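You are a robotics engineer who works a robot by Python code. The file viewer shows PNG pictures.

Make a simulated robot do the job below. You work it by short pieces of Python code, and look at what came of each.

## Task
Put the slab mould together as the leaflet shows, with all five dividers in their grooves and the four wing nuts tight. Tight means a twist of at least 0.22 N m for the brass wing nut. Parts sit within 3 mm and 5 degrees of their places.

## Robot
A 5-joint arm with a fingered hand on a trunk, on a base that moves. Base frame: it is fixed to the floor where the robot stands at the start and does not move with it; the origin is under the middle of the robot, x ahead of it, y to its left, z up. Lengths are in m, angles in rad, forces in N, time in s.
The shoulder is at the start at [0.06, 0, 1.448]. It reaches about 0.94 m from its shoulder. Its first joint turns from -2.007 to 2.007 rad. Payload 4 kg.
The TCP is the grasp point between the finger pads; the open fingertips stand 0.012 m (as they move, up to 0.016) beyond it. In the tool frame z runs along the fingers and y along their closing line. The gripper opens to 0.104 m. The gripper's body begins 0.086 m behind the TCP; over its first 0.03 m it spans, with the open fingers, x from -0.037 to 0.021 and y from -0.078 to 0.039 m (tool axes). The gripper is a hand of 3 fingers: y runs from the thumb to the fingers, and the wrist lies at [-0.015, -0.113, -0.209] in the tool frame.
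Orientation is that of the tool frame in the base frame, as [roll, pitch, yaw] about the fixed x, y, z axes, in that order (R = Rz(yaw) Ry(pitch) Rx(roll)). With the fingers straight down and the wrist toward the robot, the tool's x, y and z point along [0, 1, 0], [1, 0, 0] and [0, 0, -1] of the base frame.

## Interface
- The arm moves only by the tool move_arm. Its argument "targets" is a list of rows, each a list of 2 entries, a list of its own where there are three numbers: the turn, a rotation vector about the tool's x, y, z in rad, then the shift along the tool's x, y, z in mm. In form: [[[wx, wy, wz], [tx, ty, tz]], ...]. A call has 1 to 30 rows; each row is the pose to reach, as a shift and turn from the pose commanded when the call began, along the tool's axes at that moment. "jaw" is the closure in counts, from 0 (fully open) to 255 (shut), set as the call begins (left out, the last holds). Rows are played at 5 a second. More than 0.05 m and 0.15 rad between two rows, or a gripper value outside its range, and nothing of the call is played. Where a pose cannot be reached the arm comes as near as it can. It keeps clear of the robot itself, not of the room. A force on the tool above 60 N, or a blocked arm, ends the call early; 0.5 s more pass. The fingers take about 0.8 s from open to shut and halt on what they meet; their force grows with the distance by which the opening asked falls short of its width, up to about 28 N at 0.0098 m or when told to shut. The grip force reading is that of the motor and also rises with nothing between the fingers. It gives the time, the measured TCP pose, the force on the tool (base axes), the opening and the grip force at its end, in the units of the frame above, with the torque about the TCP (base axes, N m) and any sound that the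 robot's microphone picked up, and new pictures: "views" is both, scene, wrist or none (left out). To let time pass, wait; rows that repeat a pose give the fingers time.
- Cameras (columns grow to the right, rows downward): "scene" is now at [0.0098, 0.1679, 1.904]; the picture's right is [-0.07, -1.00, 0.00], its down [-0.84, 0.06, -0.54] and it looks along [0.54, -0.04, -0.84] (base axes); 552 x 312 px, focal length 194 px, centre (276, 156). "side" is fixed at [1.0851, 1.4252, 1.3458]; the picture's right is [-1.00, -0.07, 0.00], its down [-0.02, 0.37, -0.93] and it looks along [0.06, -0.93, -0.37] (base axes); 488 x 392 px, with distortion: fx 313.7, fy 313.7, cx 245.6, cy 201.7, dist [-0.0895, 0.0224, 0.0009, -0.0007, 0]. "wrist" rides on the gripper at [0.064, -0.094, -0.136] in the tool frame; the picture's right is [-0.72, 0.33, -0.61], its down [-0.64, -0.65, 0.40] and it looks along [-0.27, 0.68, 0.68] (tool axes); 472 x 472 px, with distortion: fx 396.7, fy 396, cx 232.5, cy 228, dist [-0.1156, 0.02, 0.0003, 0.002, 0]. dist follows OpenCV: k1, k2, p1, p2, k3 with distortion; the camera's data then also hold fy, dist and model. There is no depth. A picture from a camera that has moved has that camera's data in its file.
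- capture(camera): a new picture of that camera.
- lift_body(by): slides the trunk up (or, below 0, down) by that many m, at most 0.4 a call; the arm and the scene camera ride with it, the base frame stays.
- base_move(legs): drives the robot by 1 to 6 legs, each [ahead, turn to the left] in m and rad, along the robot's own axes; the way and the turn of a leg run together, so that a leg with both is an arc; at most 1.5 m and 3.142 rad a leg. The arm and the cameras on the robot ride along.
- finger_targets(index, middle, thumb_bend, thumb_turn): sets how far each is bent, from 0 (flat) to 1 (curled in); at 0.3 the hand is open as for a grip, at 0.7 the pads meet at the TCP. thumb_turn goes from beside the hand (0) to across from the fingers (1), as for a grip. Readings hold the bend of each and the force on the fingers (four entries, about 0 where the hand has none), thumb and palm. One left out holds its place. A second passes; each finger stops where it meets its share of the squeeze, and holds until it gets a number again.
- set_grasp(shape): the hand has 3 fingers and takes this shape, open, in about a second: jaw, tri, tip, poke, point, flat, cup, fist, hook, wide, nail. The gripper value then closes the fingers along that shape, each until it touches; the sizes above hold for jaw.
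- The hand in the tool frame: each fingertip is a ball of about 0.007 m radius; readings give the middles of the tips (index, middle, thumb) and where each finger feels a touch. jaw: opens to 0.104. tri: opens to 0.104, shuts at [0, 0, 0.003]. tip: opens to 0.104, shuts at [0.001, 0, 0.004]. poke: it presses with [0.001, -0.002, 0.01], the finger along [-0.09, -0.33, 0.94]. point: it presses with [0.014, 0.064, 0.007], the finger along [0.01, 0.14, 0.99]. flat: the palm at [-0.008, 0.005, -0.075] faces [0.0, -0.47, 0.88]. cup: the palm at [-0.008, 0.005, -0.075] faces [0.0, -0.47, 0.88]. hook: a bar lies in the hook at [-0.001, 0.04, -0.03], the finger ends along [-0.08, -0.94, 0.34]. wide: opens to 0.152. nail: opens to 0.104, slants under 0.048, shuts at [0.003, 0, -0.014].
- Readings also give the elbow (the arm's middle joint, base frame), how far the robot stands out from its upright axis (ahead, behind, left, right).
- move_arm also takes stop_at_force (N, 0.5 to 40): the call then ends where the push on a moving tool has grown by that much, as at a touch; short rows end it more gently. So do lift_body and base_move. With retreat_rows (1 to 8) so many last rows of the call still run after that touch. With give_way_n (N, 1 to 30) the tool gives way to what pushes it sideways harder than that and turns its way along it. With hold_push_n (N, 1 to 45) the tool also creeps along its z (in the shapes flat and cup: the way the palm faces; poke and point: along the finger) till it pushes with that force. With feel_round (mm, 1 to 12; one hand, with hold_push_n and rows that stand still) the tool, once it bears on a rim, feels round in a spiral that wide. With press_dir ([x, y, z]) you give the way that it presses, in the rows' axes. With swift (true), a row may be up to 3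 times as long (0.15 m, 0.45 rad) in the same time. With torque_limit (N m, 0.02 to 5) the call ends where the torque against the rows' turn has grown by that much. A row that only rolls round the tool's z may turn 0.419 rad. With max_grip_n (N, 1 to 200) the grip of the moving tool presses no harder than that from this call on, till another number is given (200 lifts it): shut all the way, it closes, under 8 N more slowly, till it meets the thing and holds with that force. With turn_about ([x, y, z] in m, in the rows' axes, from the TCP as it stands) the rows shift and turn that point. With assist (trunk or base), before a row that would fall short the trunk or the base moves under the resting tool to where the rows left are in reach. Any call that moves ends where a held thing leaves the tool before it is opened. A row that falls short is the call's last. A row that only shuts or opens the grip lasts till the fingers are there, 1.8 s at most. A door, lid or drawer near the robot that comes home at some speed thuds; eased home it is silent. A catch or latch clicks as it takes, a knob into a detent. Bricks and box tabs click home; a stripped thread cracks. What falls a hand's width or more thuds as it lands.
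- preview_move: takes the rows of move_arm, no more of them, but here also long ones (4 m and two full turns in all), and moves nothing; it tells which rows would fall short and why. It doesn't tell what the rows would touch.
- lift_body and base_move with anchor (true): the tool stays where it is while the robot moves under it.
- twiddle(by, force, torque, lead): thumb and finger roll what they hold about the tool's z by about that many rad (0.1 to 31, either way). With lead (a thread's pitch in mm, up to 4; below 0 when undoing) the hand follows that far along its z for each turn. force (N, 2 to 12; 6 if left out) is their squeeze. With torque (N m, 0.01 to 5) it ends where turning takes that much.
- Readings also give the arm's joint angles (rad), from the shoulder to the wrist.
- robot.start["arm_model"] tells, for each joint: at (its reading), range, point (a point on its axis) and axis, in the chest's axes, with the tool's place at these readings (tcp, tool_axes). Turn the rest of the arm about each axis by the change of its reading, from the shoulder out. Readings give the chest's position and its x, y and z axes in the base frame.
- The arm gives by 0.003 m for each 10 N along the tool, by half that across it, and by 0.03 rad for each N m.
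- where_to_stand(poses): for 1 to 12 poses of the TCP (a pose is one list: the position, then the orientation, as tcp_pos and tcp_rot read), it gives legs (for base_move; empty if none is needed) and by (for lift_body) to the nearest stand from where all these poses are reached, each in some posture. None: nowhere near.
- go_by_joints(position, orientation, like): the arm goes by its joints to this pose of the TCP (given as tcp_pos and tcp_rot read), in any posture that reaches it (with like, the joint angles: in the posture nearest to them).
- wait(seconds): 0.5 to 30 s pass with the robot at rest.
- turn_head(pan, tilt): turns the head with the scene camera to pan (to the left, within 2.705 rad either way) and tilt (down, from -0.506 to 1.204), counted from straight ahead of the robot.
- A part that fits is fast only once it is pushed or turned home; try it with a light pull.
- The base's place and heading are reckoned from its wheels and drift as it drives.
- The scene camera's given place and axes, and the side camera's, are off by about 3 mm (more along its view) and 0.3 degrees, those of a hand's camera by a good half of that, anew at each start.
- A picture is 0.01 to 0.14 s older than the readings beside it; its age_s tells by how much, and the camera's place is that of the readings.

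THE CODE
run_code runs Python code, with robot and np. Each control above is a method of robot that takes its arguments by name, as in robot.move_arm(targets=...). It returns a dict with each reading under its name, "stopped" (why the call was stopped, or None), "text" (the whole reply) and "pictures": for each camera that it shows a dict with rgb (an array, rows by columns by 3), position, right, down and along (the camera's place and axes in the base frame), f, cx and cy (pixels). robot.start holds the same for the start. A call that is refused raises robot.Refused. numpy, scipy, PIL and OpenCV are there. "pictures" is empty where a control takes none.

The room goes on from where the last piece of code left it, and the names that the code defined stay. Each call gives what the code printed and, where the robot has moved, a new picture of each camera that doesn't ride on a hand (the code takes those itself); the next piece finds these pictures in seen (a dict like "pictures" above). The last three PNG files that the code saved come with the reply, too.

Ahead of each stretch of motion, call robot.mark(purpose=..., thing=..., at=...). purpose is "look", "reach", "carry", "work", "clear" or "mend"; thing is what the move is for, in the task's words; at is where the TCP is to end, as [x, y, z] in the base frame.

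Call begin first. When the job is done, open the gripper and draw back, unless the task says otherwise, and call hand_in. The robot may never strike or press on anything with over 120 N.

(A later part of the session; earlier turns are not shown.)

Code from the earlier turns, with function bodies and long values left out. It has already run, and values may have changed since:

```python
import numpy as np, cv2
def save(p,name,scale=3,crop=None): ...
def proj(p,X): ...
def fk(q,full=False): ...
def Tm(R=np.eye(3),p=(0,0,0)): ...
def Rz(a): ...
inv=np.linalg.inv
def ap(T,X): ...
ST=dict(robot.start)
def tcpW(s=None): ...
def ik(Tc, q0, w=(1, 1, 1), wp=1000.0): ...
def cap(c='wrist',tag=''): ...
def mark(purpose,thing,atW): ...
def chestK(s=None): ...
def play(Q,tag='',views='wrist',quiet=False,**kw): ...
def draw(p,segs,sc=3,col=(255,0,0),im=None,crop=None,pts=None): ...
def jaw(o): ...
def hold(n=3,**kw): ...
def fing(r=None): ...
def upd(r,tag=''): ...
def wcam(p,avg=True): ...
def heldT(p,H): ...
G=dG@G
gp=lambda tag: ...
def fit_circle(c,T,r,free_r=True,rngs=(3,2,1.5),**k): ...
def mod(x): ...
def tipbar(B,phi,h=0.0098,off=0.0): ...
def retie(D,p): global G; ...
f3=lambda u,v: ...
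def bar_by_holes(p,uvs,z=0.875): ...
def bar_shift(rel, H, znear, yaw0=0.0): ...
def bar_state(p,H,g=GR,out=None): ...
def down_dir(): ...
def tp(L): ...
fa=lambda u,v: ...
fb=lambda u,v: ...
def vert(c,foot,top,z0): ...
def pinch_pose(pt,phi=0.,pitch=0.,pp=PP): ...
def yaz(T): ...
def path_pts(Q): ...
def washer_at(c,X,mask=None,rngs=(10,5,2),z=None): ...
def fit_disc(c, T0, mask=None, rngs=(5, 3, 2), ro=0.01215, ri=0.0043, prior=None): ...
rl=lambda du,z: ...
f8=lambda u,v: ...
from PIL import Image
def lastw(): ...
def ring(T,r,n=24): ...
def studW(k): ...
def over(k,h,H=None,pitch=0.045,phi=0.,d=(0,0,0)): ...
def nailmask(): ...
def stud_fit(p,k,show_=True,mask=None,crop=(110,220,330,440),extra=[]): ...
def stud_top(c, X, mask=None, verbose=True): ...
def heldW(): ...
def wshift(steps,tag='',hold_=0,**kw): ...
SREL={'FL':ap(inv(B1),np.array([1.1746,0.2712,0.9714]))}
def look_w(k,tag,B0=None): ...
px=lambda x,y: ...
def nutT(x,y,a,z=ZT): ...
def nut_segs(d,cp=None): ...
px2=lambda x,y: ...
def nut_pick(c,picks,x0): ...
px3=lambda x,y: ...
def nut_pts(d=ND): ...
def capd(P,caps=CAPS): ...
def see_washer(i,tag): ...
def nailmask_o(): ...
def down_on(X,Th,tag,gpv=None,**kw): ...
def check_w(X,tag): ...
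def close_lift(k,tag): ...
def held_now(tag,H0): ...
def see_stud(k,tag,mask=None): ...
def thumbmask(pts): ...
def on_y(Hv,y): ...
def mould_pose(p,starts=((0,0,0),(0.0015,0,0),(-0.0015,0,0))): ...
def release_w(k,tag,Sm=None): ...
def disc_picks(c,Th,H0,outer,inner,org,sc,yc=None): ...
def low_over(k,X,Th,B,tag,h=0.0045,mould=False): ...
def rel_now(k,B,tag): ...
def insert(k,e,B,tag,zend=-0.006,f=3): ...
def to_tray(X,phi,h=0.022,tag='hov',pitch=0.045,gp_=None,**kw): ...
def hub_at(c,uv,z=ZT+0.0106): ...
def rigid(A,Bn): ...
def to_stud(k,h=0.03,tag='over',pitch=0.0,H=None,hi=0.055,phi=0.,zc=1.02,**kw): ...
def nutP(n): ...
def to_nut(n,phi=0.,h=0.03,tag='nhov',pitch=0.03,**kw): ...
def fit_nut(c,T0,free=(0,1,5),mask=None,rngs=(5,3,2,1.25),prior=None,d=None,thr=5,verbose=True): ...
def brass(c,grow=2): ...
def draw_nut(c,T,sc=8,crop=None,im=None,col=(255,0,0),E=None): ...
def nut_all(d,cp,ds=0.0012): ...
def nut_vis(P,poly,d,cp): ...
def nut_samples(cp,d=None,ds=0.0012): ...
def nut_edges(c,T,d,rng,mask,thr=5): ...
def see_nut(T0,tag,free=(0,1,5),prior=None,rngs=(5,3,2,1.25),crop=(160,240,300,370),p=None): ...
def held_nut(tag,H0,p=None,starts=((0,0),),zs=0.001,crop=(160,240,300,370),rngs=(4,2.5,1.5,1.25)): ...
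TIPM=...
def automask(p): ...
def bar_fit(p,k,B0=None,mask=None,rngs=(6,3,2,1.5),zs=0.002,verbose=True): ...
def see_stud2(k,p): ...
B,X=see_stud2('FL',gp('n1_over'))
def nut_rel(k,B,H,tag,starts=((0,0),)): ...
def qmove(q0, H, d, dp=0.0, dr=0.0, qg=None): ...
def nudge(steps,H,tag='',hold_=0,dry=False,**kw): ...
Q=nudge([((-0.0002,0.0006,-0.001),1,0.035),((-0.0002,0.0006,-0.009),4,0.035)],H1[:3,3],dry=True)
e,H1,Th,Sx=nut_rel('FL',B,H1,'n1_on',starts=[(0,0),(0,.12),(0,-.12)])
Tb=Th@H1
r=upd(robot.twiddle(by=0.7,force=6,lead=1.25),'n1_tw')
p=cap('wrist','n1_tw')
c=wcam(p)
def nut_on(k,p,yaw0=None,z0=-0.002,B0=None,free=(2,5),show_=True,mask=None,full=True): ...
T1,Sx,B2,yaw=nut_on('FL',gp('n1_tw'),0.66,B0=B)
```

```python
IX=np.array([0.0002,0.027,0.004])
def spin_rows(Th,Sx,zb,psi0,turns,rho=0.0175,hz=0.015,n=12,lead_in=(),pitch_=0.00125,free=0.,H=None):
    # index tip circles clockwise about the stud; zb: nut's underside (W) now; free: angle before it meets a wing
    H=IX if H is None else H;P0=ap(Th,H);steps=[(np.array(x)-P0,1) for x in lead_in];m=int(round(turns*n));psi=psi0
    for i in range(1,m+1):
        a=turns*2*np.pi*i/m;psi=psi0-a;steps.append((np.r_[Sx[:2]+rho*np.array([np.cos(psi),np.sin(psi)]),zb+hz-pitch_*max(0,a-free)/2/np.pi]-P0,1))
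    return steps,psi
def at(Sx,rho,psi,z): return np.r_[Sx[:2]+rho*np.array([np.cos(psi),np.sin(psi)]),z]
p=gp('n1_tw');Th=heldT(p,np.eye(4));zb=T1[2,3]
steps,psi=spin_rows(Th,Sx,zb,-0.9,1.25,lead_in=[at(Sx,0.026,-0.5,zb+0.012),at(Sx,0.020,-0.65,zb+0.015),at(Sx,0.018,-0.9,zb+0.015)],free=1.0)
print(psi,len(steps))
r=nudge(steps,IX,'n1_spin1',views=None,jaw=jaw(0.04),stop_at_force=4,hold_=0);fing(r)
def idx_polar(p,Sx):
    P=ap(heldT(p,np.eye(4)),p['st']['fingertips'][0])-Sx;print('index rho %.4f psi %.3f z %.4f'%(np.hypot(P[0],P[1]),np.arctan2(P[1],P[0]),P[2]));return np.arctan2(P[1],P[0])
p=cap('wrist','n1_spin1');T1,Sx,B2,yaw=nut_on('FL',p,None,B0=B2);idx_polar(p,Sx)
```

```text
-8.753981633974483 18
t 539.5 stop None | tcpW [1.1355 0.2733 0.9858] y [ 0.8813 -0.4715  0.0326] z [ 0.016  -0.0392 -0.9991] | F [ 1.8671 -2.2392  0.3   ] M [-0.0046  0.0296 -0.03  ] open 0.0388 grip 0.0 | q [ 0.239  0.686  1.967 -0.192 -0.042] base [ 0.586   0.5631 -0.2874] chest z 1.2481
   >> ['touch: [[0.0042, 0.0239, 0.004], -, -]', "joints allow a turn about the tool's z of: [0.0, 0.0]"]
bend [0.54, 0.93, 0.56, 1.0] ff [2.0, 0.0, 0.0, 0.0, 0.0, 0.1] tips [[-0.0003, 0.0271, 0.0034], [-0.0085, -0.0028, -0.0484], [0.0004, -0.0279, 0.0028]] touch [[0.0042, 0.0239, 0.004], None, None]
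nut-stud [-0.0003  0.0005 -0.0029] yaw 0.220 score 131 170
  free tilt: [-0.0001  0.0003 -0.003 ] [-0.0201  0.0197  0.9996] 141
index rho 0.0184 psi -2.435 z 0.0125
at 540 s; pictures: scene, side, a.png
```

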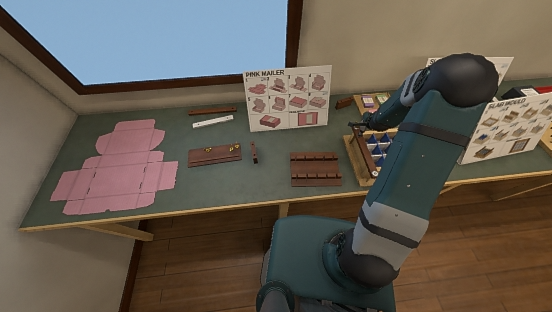

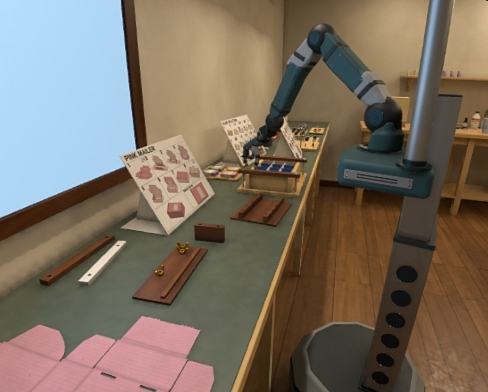

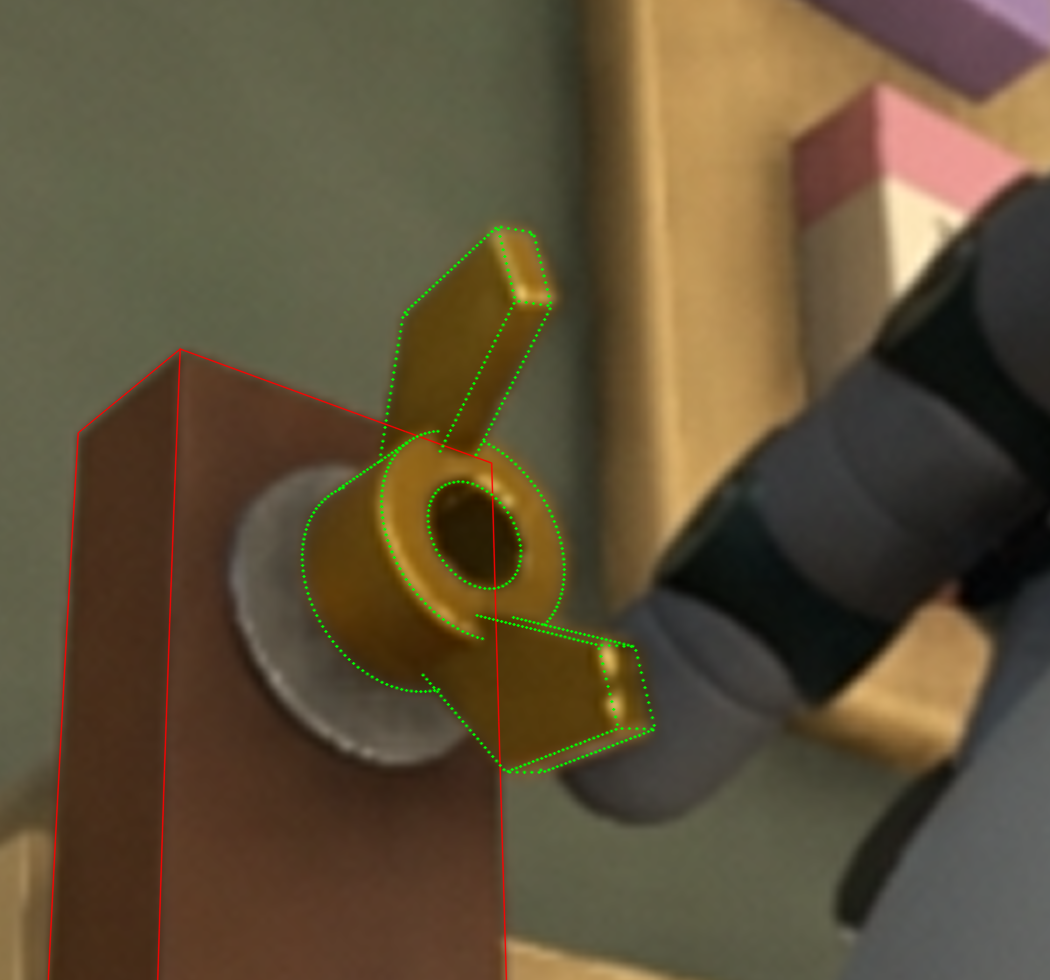

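```python
Th=heldT(p,np.eye(4));zb=T1[2,3];psi=-2.47
steps,psi=spin_rows(Th,Sx,zb,psi,3.0,n=10,rho=0.0175)
r=nudge(steps,IX,'n1_spin2',views=None);fing(r)
p=cap('wrist','n1_spin2');T1,Sx,B2,yaw=nut_on('FL',p,0.22,z0=-0.0065,B0=B2);idx_polar(p,Sx)
```

```text
t 546.2 stop None | tcpW [1.1376 0.2724 0.9827] y [ 0.8801 -0.4731  0.0386] z [ 0.0226 -0.0394 -0.999 ] | F [ 2.596  -1.7207  0.9   ] M [ 0.0083  0.0114 -0.04  ] open 0.0421 grip 0.0 | q [ 0.237  0.696  1.967 -0.206 -0.04 ] base [ 0.5861  0.5631 -0.2874] chest z 1.2481
   >> ['touch: [[0.0019, 0.0284, 0.0044], -, -]', "joints allow a turn about the tool's z of: [0.0, 0.0]"]
bend [0.49, 0.93, 0.55, 1.0] ff [3.2, 0.0, 0.0, 0.0, 0.1, 0.0] tips [[-0.0016, 0.0317, 0.005], [-0.0085, -0.0028, -0.0484], [0.0004, -0.0279, 0.0028]] touch [[0.0019, 0.0284, 0.0044], None, None]
nut-stud [-0.0003  0.0005 -0.0066] yaw 0.345 score 139 178
  free tilt: [-0.0002  0.0005 -0.0064] [-0.0229  0.016   0.9996] 142
index rho 0.0185 psi -2.138 z 0.0074
at 547 s; pictures: scene, side, a.png
```

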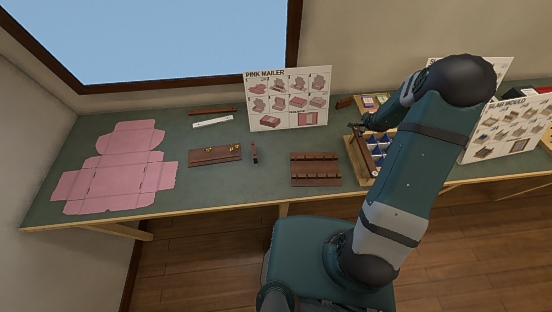

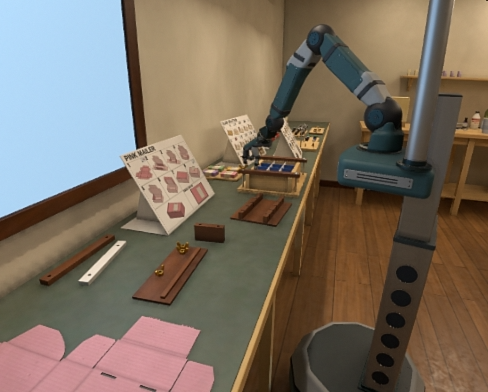

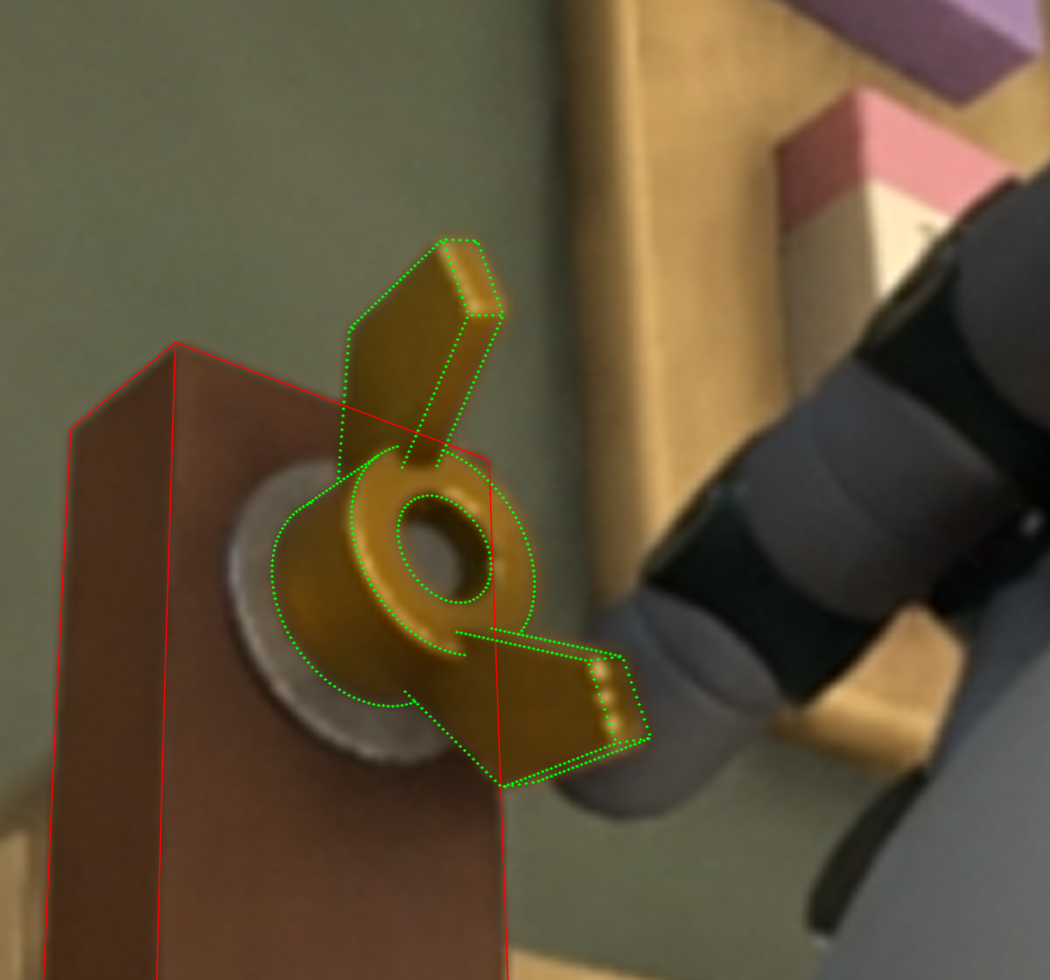

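```python
Th=heldT(p,np.eye(4));zb=T1[2,3]
steps,psi2=spin_rows(Th,Sx,zb,-2.47,1.6,n=12,rho=0.0172)
r=nudge(steps,IX,'n1_spin3',views=None,stop_at_force=4);fing(r)
p=cap('wrist','n1_spin3');T1,Sx,B2,yaw=nut_on('FL',p,None,z0=-0.0078,B0=B2);idx_polar(p,Sx);print(Sx)
```

```text
t 548.6 stop stopped in row 3: the force on the tool changed by as much as was asked; the commanded pose now lies on the row's line, as far along as the tool got | tcpW [1.1315 0.2887 0.9823] y [ 0.8891 -0.4566  0.0326] z [ 0.018  -0.0362 -0.9992] | F [ 0.0308 -0.1976  0.2   ] M [-0.0296 -0.0046  0.02  ] open 0.0383 grip 0.1 | q [ 0.22   0.677  2.004 -0.216 -0.04 ] base [ 0.586   0.5631 -0.2874] chest z 1.2481
   >> ["joints allow a turn about the tool's z of: [0.0, 0.0]", "stopped in row 3: the force on the tool changed by as much as was asked; the commanded pose now lies on the row's line, as far along as the tool got"]
bend [0.55, 0.93, 0.56, 1.0] ff [0.0, 0.0, 0.0, 0.0, 0.0, 0.0] tips [[-0.0002, 0.0258, 0.0038], [-0.0085, -0.0028, -0.0484], [0.0004, -0.0279, 0.0028]] touch None
nut-stud [ 0.0006  0.0004 -0.0071] yaw 2.201 score 68 95
  free tilt: [ 0.0006  0.0002 -0.007 ] [-0.0026  0.0279  0.9996] 66
index rho 0.0176 psi 2.949 z 0.0071
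[1.1722 0.2727 0.9723]
at 549 s; pictures: scene, side, a.png
```

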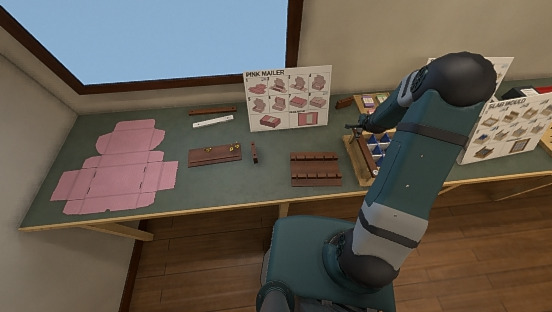

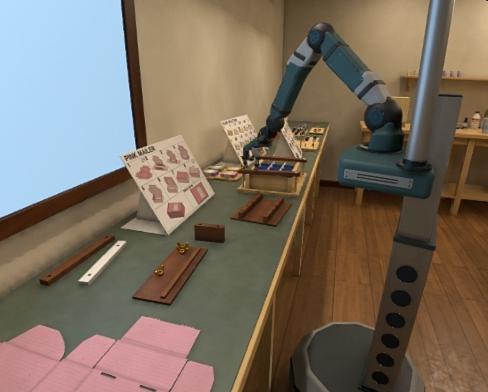

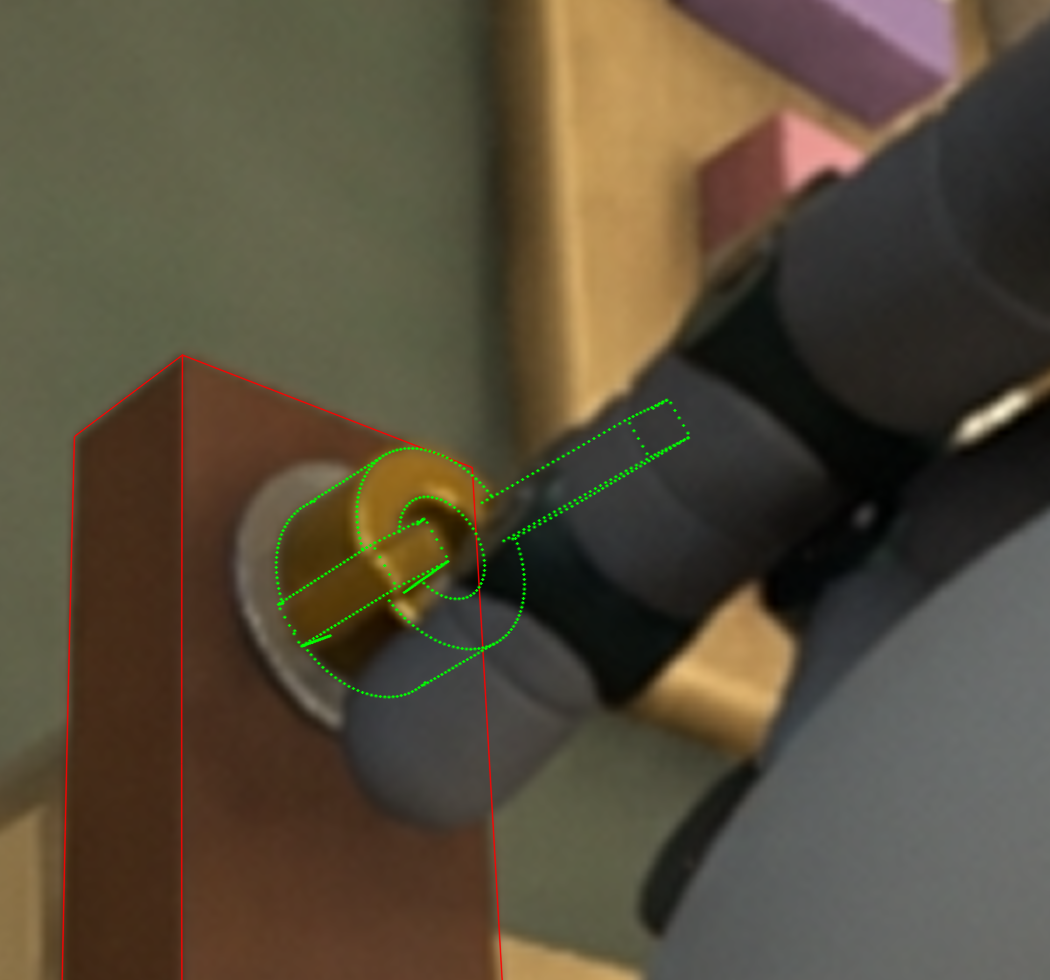

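```python
Th=heldT(p,np.eye(4));zb=T1[2,3]
steps,psi2=spin_rows(Th,Sx,zb,2.949,1.4,n=12,rho=0.0172)
r=nudge(steps,IX,'n1_spin4',views=None,stop_at_force=6);fing(r)
p=cap('wrist','n1_spin4');T1,Sx,B2,yaw=nut_on('FL',p,None,z0=-0.0078,B0=B2);idx_polar(p,Sx);print(Sx)
```

```text
t 551.8 stop stopped in row 8: the force on the tool changed by as much as was asked; the commanded pose now lies on the row's line, as far along as the tool got | tcpW [1.1647 0.2803 0.9818] y [ 0.8968 -0.4413  0.0316] z [ 0.0155 -0.04   -0.9991] | F [ 1.5873  0.8547 -0.1   ] M [-0.0083 -0.0114  0.07  ] open 0.0424 grip 0.1 | q [ 0.204  0.733  1.883 -0.152 -0.045] base [ 0.5861  0.5631 -0.2874] chest z 1.2481
   >> ['touch: [[-0.0072, 0.0298, 0.0035], -, -]', "joints allow a turn about the tool's z of: [0.0, 0.0]", "stopped in row 8: the force on the tool changed by as much as was asked; the commanded pose now lies on the row's line, as far along as the tool got"]
bend [0.51, 0.93, 0.56, 1.0] ff [2.2, 0.0, 0.0, 0.0, 0.0, 0.0] tips [[-0.0014, 0.0307, 0.0042], [-0.0085, -0.0028, -0.0484], [0.0004, -0.0279, 0.0028]] touch [[-0.0072, 0.0298, 0.0035], None, None]
nut-stud [ 0.0019 -0.0003 -0.0086] yaw 2.443 score 117 157
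  free tilt: [ 0.0016 -0.0002 -0.0087] [ 0.0219 -0.0159  0.9996] 121
index rho 0.0226 psi -0.415 z 0.0039
[1.1709 0.2744 0.9747]
at 552 s; pictures: scene, side, a.png
```

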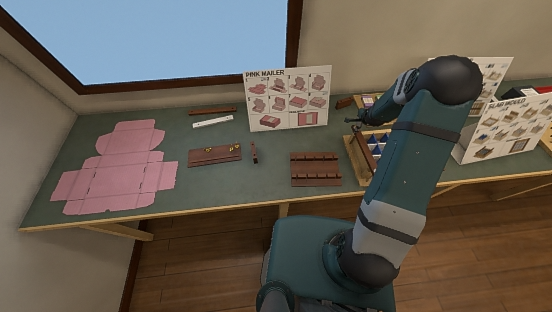

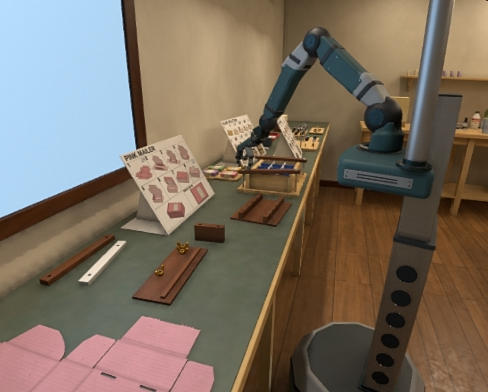

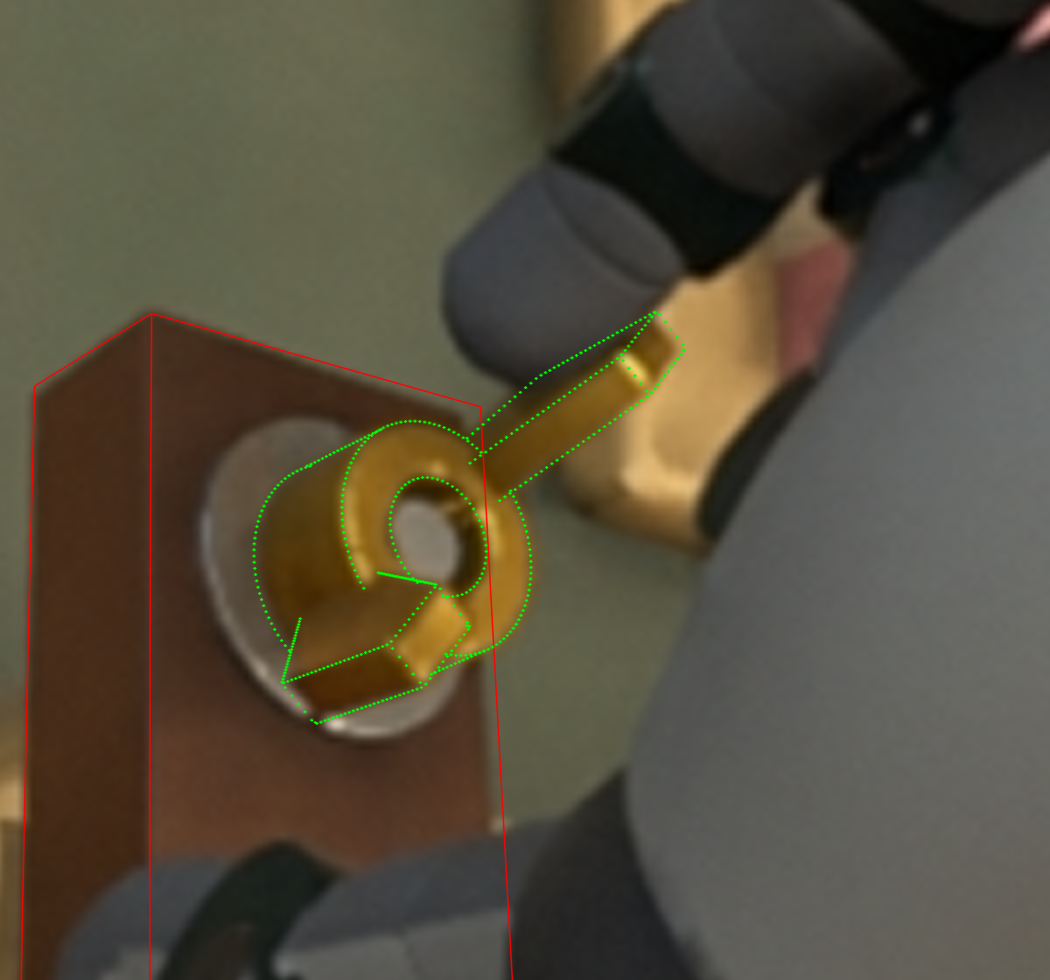

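```python
ZST=0.9711
def nut_abs(k,p,zrel,yaw0=None,xy0=None,show_=True,free=(0,1,5)):
    c=wcam(p);mk=~brass(c,1);S0=np.r_[studW(k)[:2] if xy0 is None else xy0,ZST+zrel];best=None
    for a in (np.arange(16)*np.pi/16 if yaw0 is None else yaw0+np.array([-.3,-.15,0,.15,.3])):
        o=fit_nut(c,Tm(Rz(a),S0),free=free,mask=mk,rngs=(5,3,2,1.25),verbose=False)
        if best is None or o[1]>best[1]: best=o
    T=best[0];yaw=np.arctan2(T[1,0],T[0,0]);Tz=fit_nut(c,T,free=(0,1,2,5),mask=mk,rngs=(1.5,1.25),verbose=False)[0]
    print('nut',T[:3,3],'yaw %.3f'%yaw,'score',best[1],len(best[2]),'| z by size %.4f'%(Tz[2,3]-T[2,3]))
    if show_:
        u0=proj(c,T[:3,3])[0].astype(int);cr=(max(0,u0[0]-60),max(0,u0[1]-80),max(0,u0[0]-60)+150,min(472,u0[1]+60))
        Image.fromarray(draw_nut(c,T,7,col=(0,255,0),crop=cr)).save('a.png')
    return T,yaw
T1,yaw=nut_abs('FL',p,-0.0076,-0.70,(1.1737,0.2705));Th=heldT(p,np.eye(4))
PC=np.array([0.0002,-0.0005,0.0035])
def roll_rows(Th,P,phi_to,n,H=PC,pitch=0.03):
    # one move that brings the tool point H to P with the tilt phi_to
    T=pinch_pose(P,phi_to,pitch,H);q0=np.array(ST['joint angles']);q1=ik(inv(chestK())@T,q0)[0]
    return P-ap(Th,H),-((q1[1]+q1[3]+q1[5])-(q0[1]+q0[3]+q0[5])),q1[6]-q0[6],yaz(T)
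Pn=T1[:3,3]+[0,0,0.0125]
for ph in(-0.3,-0.25,-0.2,0.2,0.4,0.6): print(ph,roll_rows(Th,Pn,ph,3))
```

```text
nut [1.1741 0.2719 0.9635] yaw -0.692 score 131 159 | z by size -0.0000
-0.3 (array([ 0.0098, -0.0086, -0.0022]), np.float64(0.05329235926314713), np.float64(-0.41329322772416877), -0.10932381374783455)
-0.25 (array([ 0.0098, -0.0086, -0.0022]), np.float64(0.036908763993129146), np.float64(-0.3418930512137436), -0.16926309963180228)
-0.2 (array([ 0.0098, -0.0086, -0.0022]), np.float64(0.02321308106748443), np.float64(-0.2679406936820798), -0.2320208475395986)
0.2 (array([ 0.0098, -0.0086, -0.0022]), np.float64(0.02322872328590142), np.float64(0.3581327504239858), -0.7682500993306398)
0.4 (array([ 0.0098, -0.0086, -0.0022]), np.float64(0.09342013915894176), np.float64(0.6377422021558072), -0.9950121342475664)
0.6 (array([ 0.0098, -0.0086, -0.0022]), np.float64(0.1976825840602836), np.float64(0.8709609667266179), -1.1675071053366386)
at 552 s; pictures: a.png
```

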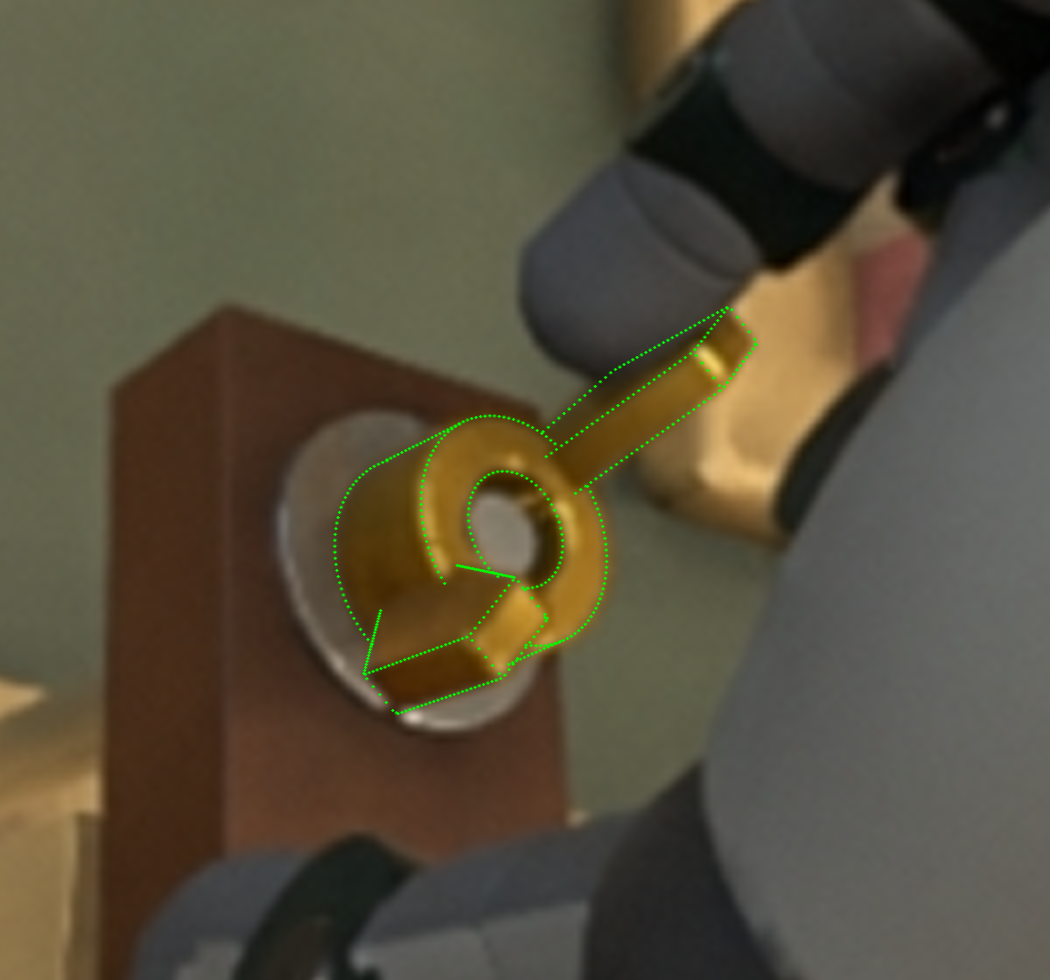

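```python
def turn_Q(Th,P,phis,H=PC,pitch=0.03,Ps=None):
    q0=np.array(ST['joint angles']);C=chestK();off=ap(C@fk(q0),H)-ap(Th,H);Q=[q0]
    for i,ph in enumerate(phis):
        q,e,er=ik(inv(C)@pinch_pose((P if Ps is None else Ps[i])+off,ph,pitch,H),Q[-1]);assert e<5e-4,(e,q);Q.append(q)
    return Q
def phi_now(T=None):
    T=tcpW() if T is None else T;return float(-np.arcsin(np.clip(-T[2,0],-1,1)))
print(phi_now(),phi_now(pinch_pose(Pn,-0.25,0.03,PC)))
P0=ap(Th,PC);ph0=phi_now()
fr=[0.35,0.7,0.92,1.0]
Q=turn_Q(Th,Pn,[ph0+(-0.25-ph0)*f for f in fr],Ps=[P0+(Pn-P0)*f for f in fr])
r=play(Q,'n1_fork',views=None);fing(r)
p=cap('wrist','n1_fork');T1,yaw=nut_abs('FL',p,-0.0076,yaw,T1[:2,3]);Th=heldT(p,np.eye(4));print('nut in tool',ap(inv(Th),T1[:3,3]+[0,0,0.0125]),'alpha',yaz(Th)-yaw)
```

```text
-0.02899999999999996 -0.24988510643805345
t 553.1 stop None | tcpW [1.174  0.2726 0.9803] y [ 0.9852 -0.1682  0.0316] z [-0.0115 -0.2491 -0.9684] | F [ 0.213 -0.068  1.5  ] M [ 0.0083  0.0114 -0.02  ] open 0.0368 grip 0.1 | q [ 0.188  0.757  1.855 -0.185 -0.386] base [ 0.586   0.5631 -0.2874] chest z 1.2481
   >> ["joints allow a turn about the tool's z of: [0.0, 0.0]"]
bend [0.54, 0.93, 0.56, 1.0] ff [0.1, 0.0, 0.0, 0.0, 0.1, 0.0] tips [[0.0007, 0.0276, 0.0046], [-0.0085, -0.0028, -0.0484], [0.0004, -0.0279, 0.0028]] touch None
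nut [1.1748 0.2715 0.9635] yaw -0.677 score 122 164 | z by size 0.0005
nut in tool [0.0003 0.0002 0.0044] alpha 0.507844481551701
at 553 s; pictures: scene, side, a.png
```

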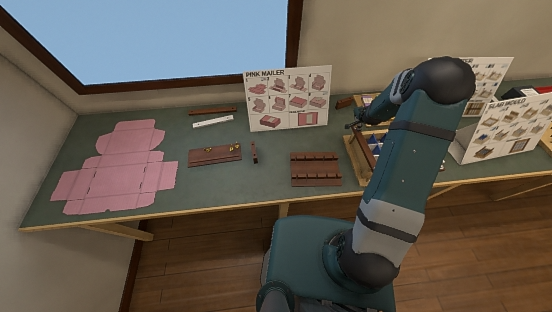

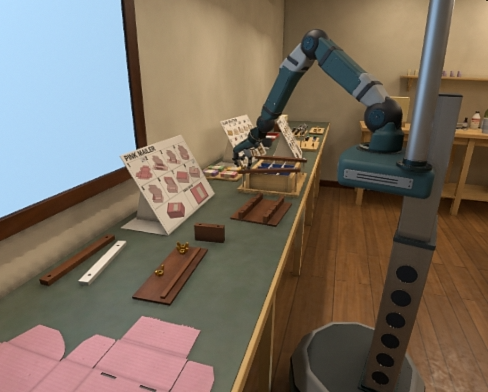

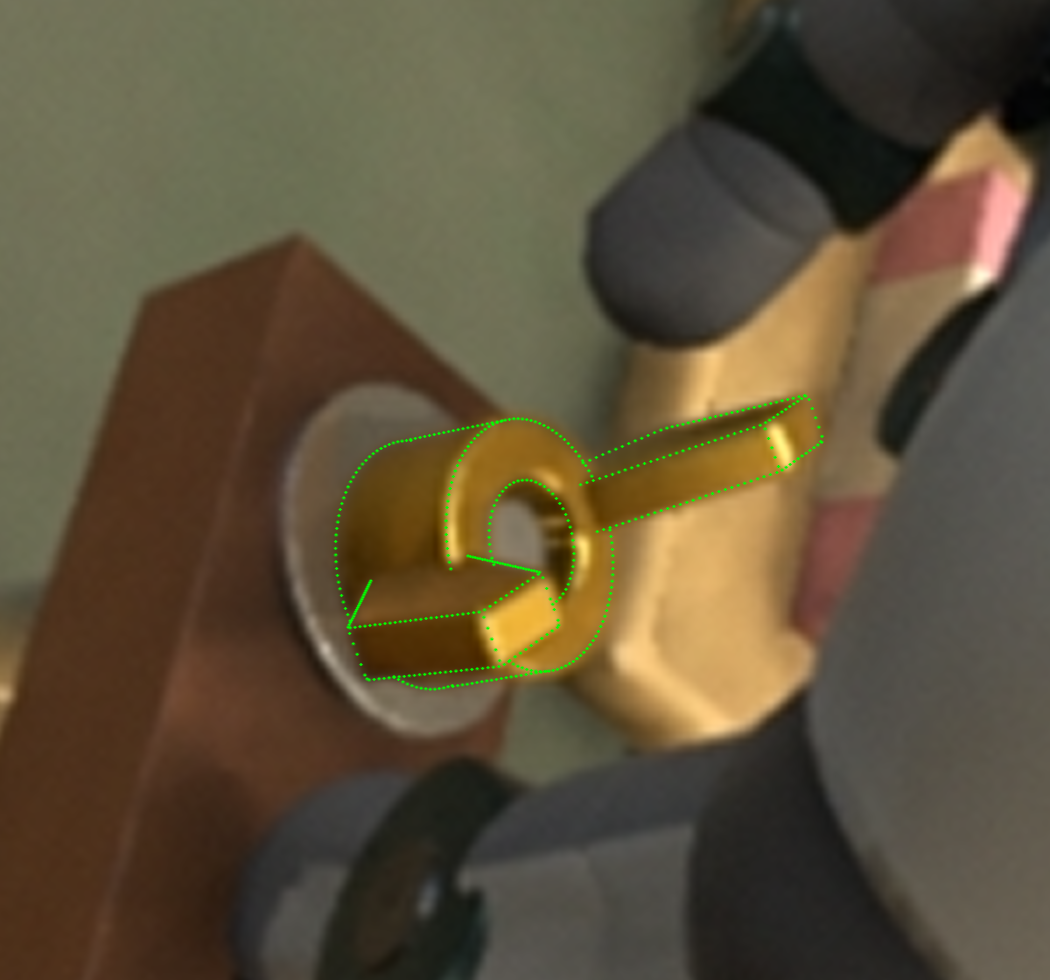

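```python
def mz(r=None):
    s=r or ST;T=tcpW(s);F=G[:3,:3]@np.array(s['wrist_force']);M=G[:3,:3]@np.array(s['wrist_torque']);return M[2]
r=hold(5,tag='n1_close',jaw=255,max_grip_n=8,views=None);fing(r)
p=cap('wrist','n1_close');T1,yaw=nut_abs('FL',p,-0.0076,yaw,T1[:2,3]);Th=heldT(p,np.eye(4));print('alpha',yaz(Th)-yaw,'Mz',mz())
```

```text
t 555.1 stop None | tcpW [1.1737 0.2714 0.9792] y [ 0.9853 -0.1677  0.0335] z [-0.0095 -0.2495 -0.9683] | F [ 0.8727 -3.0014  0.3   ] M [ 0.0222 -0.0775  0.09  ] open 0.0079 grip 8.3 | q [ 0.187  0.757  1.854 -0.188 -0.386] base [ 0.586   0.5631 -0.2874] chest z 1.2481
   >> ['mean force: [0.45, -1.46, 0.0]', 'touch: [[0.0013, 0.0084, 0.0054], -, [0.002, -0.0122, -0.0011]]', "joints allow a turn about the tool's z of: [0.0, 0.0]"]
bend [0.64, 0.98, 0.66, 1.0] ff [8.9, 0.0, 0.1, 0.0, 7.5, 0.0] tips [[0.0014, 0.0122, 0.0045], [-0.0081, -0.0029, -0.0535], [-0.0028, -0.0129, 0.0027]] touch [[0.0013, 0.0084, 0.0054], None, [0.002, -0.0122, -0.0011]]
nut [1.1735 0.2722 0.9635] yaw -0.802 score 49 84 | z by size -0.0032
alpha 0.6332867952887492 Mz 0.08999999999999987
at 555 s; pictures: scene, side, a.png
```

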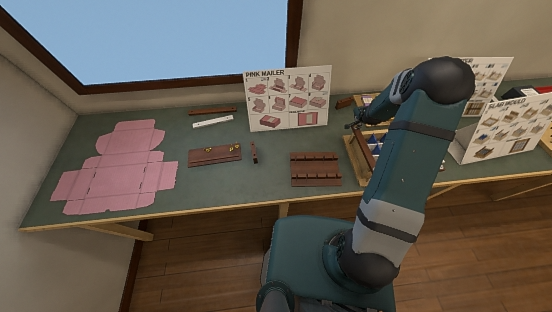

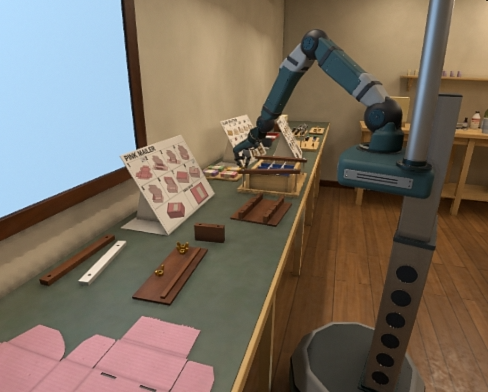

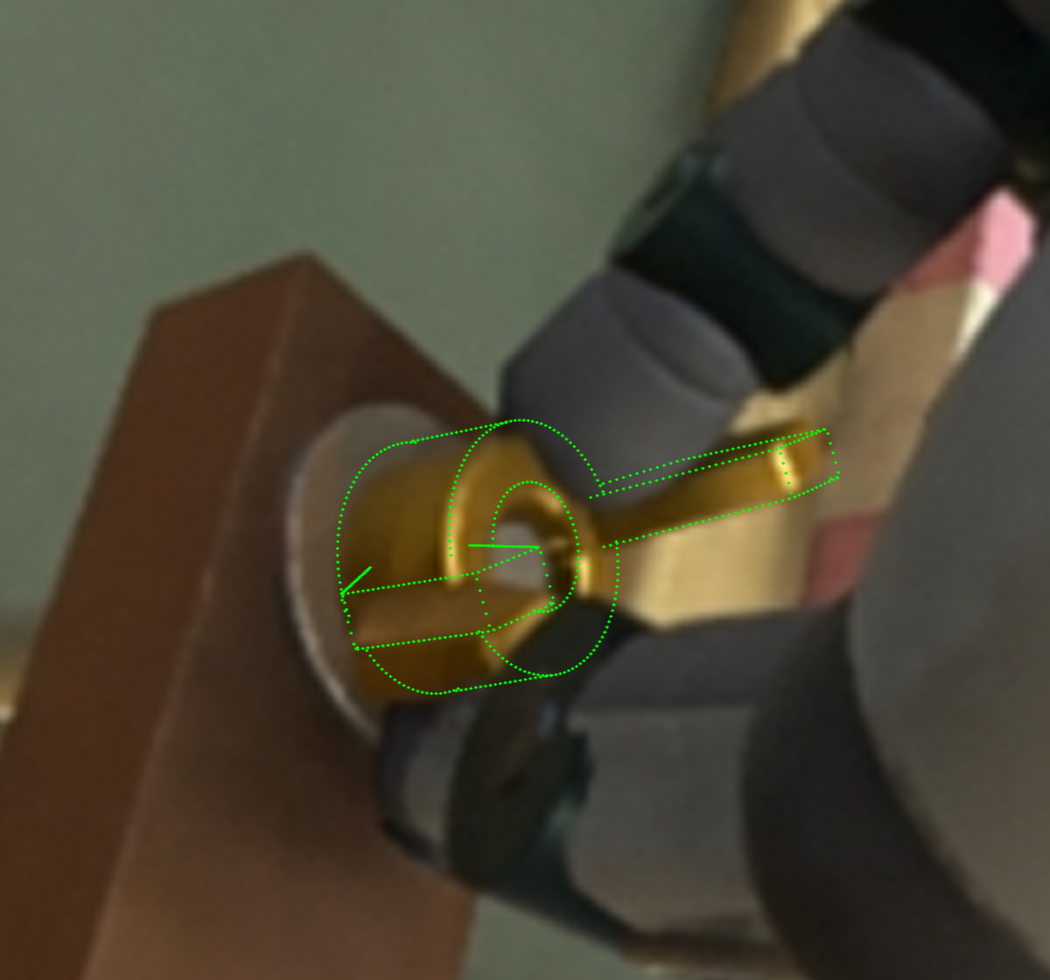

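```python
Pn=np.array([1.1745,0.2716,0.9635+0.013])
phis=list(np.linspace(-0.25,0.02,7))
r=play(turn_Q(Th,Pn,phis+[phis[-1]]),'n1_t1',views=None,jaw=jaw(0.018),max_grip_n=12);fing(r)
p=cap('wrist','n1_t1');T1,yaw=nut_abs('FL',p,-0.0076,-0.75,Pn[:2]);Th=heldT(p,np.eye(4));print('alpha',yaz(Th)-yaw,'Mz',mz())
```

```text
t 557.9 stop None | tcpW [1.1754 0.2734 0.9804] y [ 0.8677 -0.4963  0.0266] z [ 0.0305 -0.0002 -0.9995] | F [ 2.5856  3.5404 -0.2   ] M [0.0266 0.0244 0.24  ] open 0.0162 grip 1.5 | q [ 0.211  0.759  1.833 -0.122  0.026] base [ 0.586   0.5631 -0.2874] chest z 1.2481
   >> ['touch: [[-0.0027, 0.0141, 0.0042], -, [-0.0029, -0.0181, 0.0016]]', "joints allow a turn about the tool's z of: [0.0, 0.0]"]
bend [0.64, 0.98, 0.64, 1.0] ff [10.8, 0.0, 0.0, 0.0, 6.4, 0.1] tips [[0.0013, 0.0144, 0.0044], [-0.0086, -0.0027, -0.054], [-0.0073, -0.018, 0.003]] touch [[-0.0027, 0.0141, 0.0042], None, [-0.0029, -0.0181, 0.0016]]
nut [1.174  0.272  0.9635] yaw -0.689 score 98 130 | z by size -0.0005
alpha 0.16994343981657745 Mz 0.23999999999999966
at 558 s; pictures: scene, side, a.png
```

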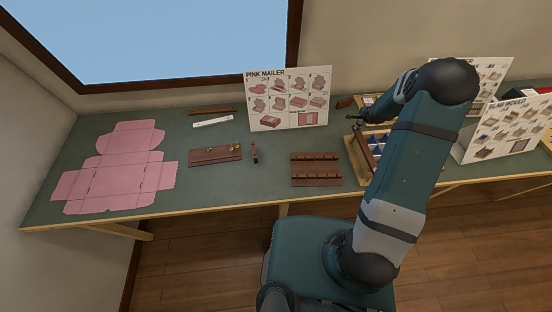

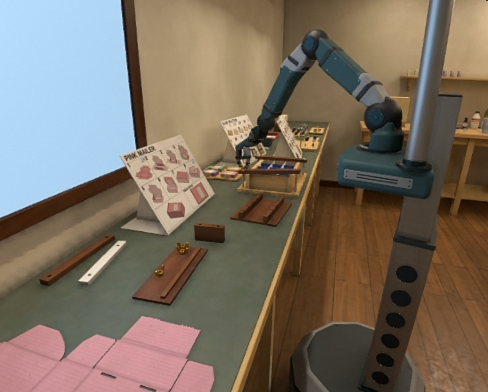

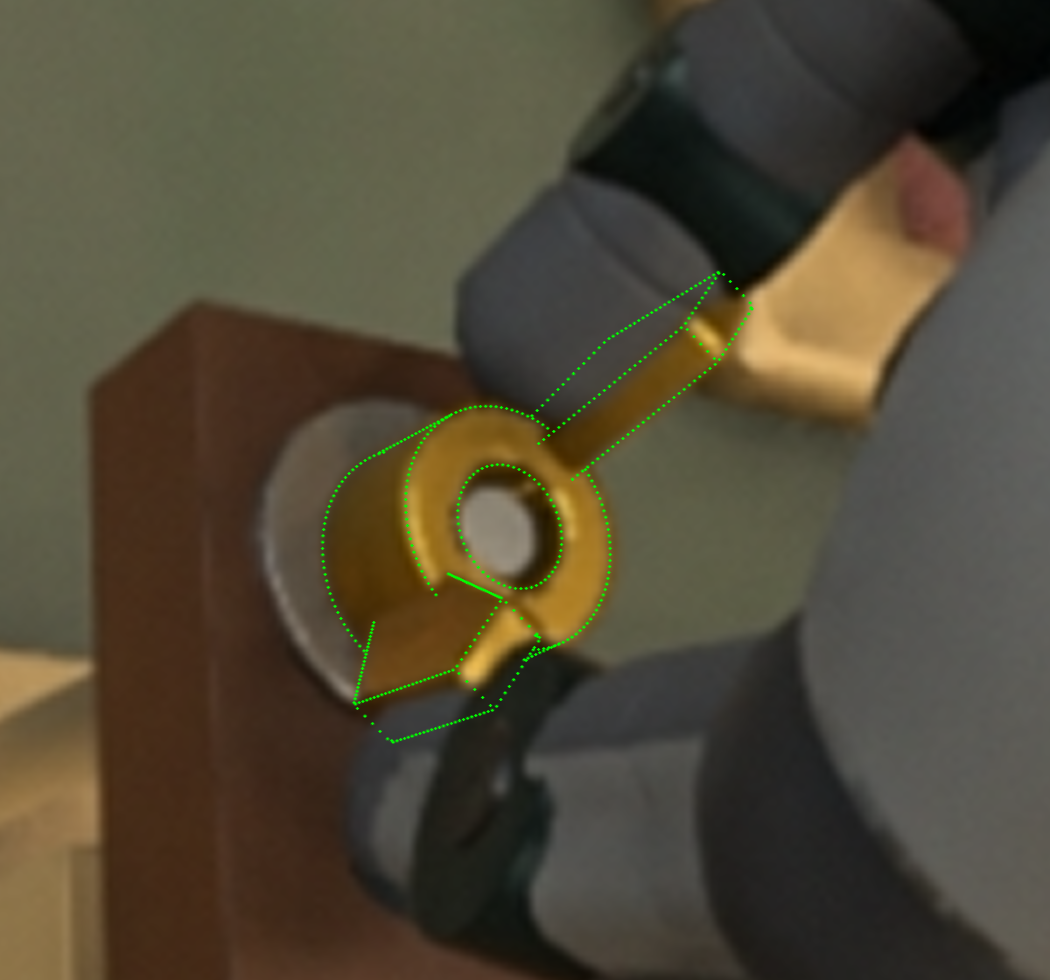

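```python
xW=Th[:3,0]*[1,1,0];Pc=ap(Th,PC)
phis=[0.045,0.07,0.095,0.12,0.12,0.12];Ps=[Pc+xW*0.0015*min(1,(i+1)/4) for i in range(6)]
r=play(turn_Q(Th,None,phis,Ps=Ps),'n1_t2',views=None);fing(r)
p=cap('wrist','n1_t2');T1,yaw=nut_abs('FL',p,-0.0076,-0.70,Pn[:2]);Th=heldT(p,np.eye(4));print('alpha',yaz(Th)-yaw,'Mz',mz(),'nut in tool',ap(inv(Th),T1[:3,3]+[0,0,.013]))
```

```text
t 559.3 stop None | tcpW [1.1761 0.2731 0.9807] y [ 0.7922 -0.6095  0.0314] z [ 0.0953  0.0728 -0.9928] | F [1.0291 2.4882 0.1   ] M [-0.0837  0.0173  0.42  ] open 0.0172 grip 0.3 | q [ 0.218  0.759  1.847 -0.148  0.188] base [ 0.586   0.5631 -0.2874] chest z 1.2481
   >> ['mean force: [1.05, 2.2, -0.19]', 'touch: [[-0.002, 0.0167, -0.0017], -, [-0.0054, -0.019, 0.0023]]', "joints allow a turn about the tool's z of: [0.0, 0.0]"]
bend [0.64, 0.94, 0.63, 1.0] ff [13.2, 0.0, 0.0, 0.0, 10.6, 0.1] tips [[0.0019, 0.0138, 0.0036], [-0.009, -0.0027, -0.0488], [-0.01, -0.0184, 0.0024]] touch [[-0.002, 0.0167, -0.0017], None, [-0.0054, -0.019, 0.0023]]
nut [1.1743 0.2711 0.9635] yaw -0.690 score 94 134 | z by size -0.0010
alpha 0.03254430349977355 Mz 0.41999999999999943 nut in tool [-0.0031 -0.0004  0.0035]
at 559 s; pictures: scene, side, a.png
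```

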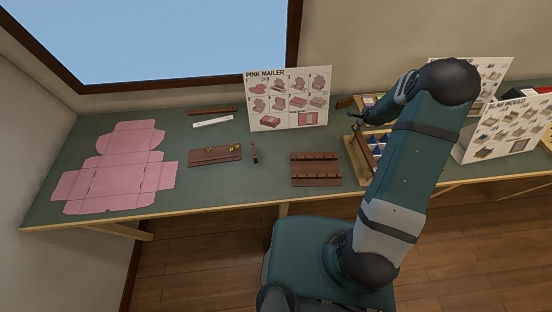

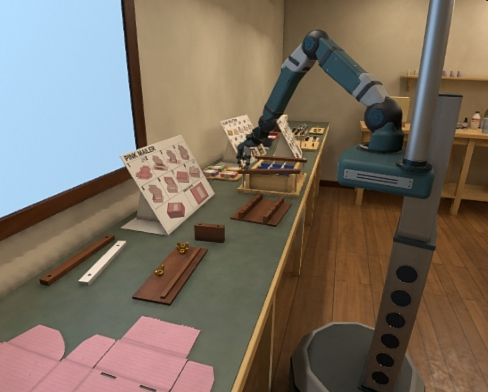

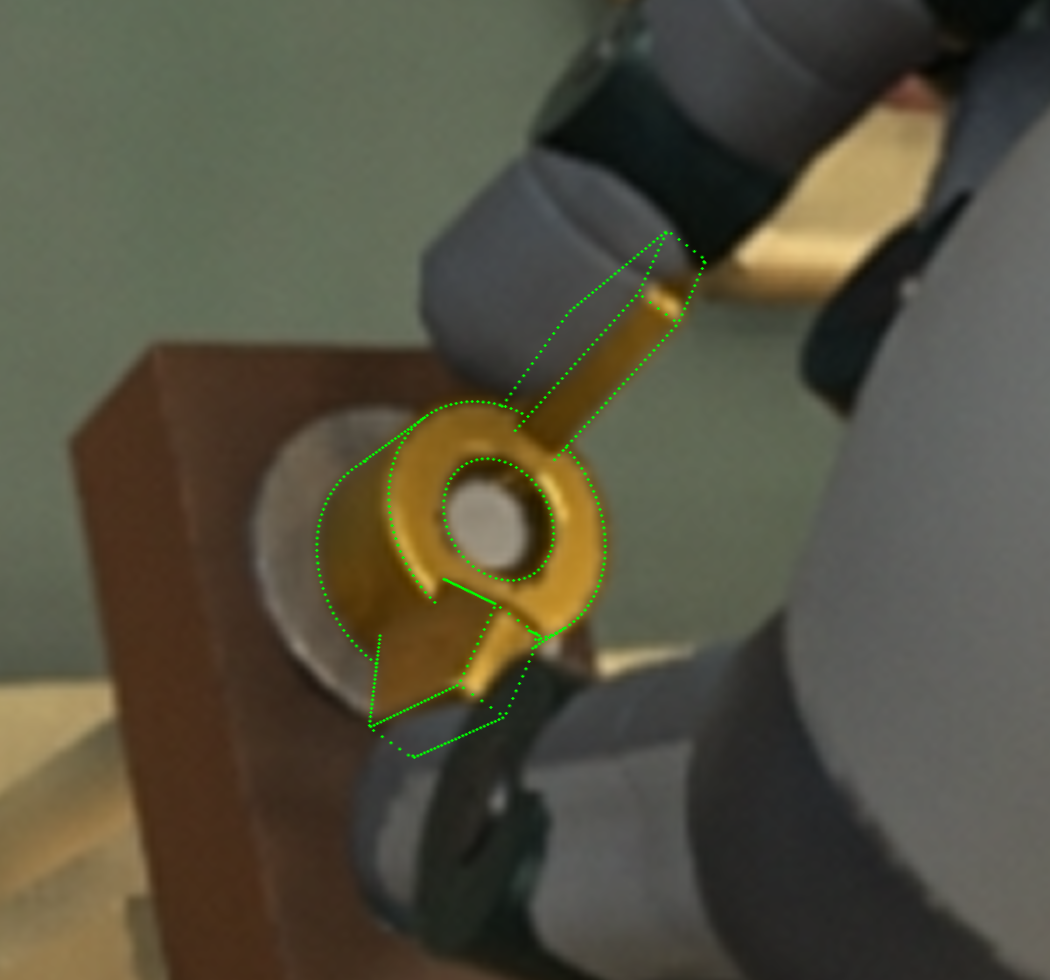

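```python
ims=[]
for tag,yw in(('n1_spin1',0.22),('n1_spin2',0.345),('n1_spin4',-0.69),('n1_fork',-0.68),('n1_t2',-0.69)):
    c=wcam(gp(tag));zr={'n1_spin1':-0.0029,'n1_spin2':-0.0066}.get(tag,-0.0076)
    T,_=nut_abs('FL',gp(tag),zr,yw,(1.174,0.2712),show_=False)
    out=[]
    for dz in(0,-0.001,-0.002):
        zz=T[2,3]-(zr+0.0076)+dz
        o=fit_circle(c,Tm(p=np.r_[T[:2,3],zz]),0.012,free_r=False,rngs=(4,2,1.5),sign=-1,mask=brass(c,2)|(TIPM if tag=='n1_t2' else False),n=72,thr=5)
        out.append(np.round((o[0]-T[:3,3])[:2]*1000,2).tolist() if o else None)
    print(tag,out)
    if tag in('n1_fork','n1_t2'):
        u0=proj(c,T[:3,3])[0].astype(int);cr=(u0[0]-30,u0[1]-35,u0[0]+30,u0[1]+35)
        im=draw(c,ring(Tm(p=T[:3,3]),0.012,48),sc=12);ims.append(draw_nut(c,T,12,im=im,col=(0,255,0),crop=cr))
Image.fromarray(np.concatenate(ims,1)).save('a.png')
```

```text
nut [1.1731 0.2728 0.9682] yaw 0.217 score 134 167 | z by size -0.0000
n1_spin1 [None, None, None]
nut [1.1747 0.2718 0.9645] yaw 0.345 score 133 174 | z by size 0.0011
n1_spin2 [None, None, None]
nut [1.1741 0.2719 0.9635] yaw -0.692 score 130 159 | z by size -0.0000
n1_spin4 [None, None, None]
nut [1.1748 0.2715 0.9635] yaw -0.677 score 122 164 | z by size 0.0005
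n1_fork [[0.58, 1.53], [0.51, 0.71], None]
nut [1.1743 0.2711 0.9635] yaw -0.690 score 94 134 | z by size -0.0010
n1_t2 [None, None, None]
at 559 s; pictures: a.png
```

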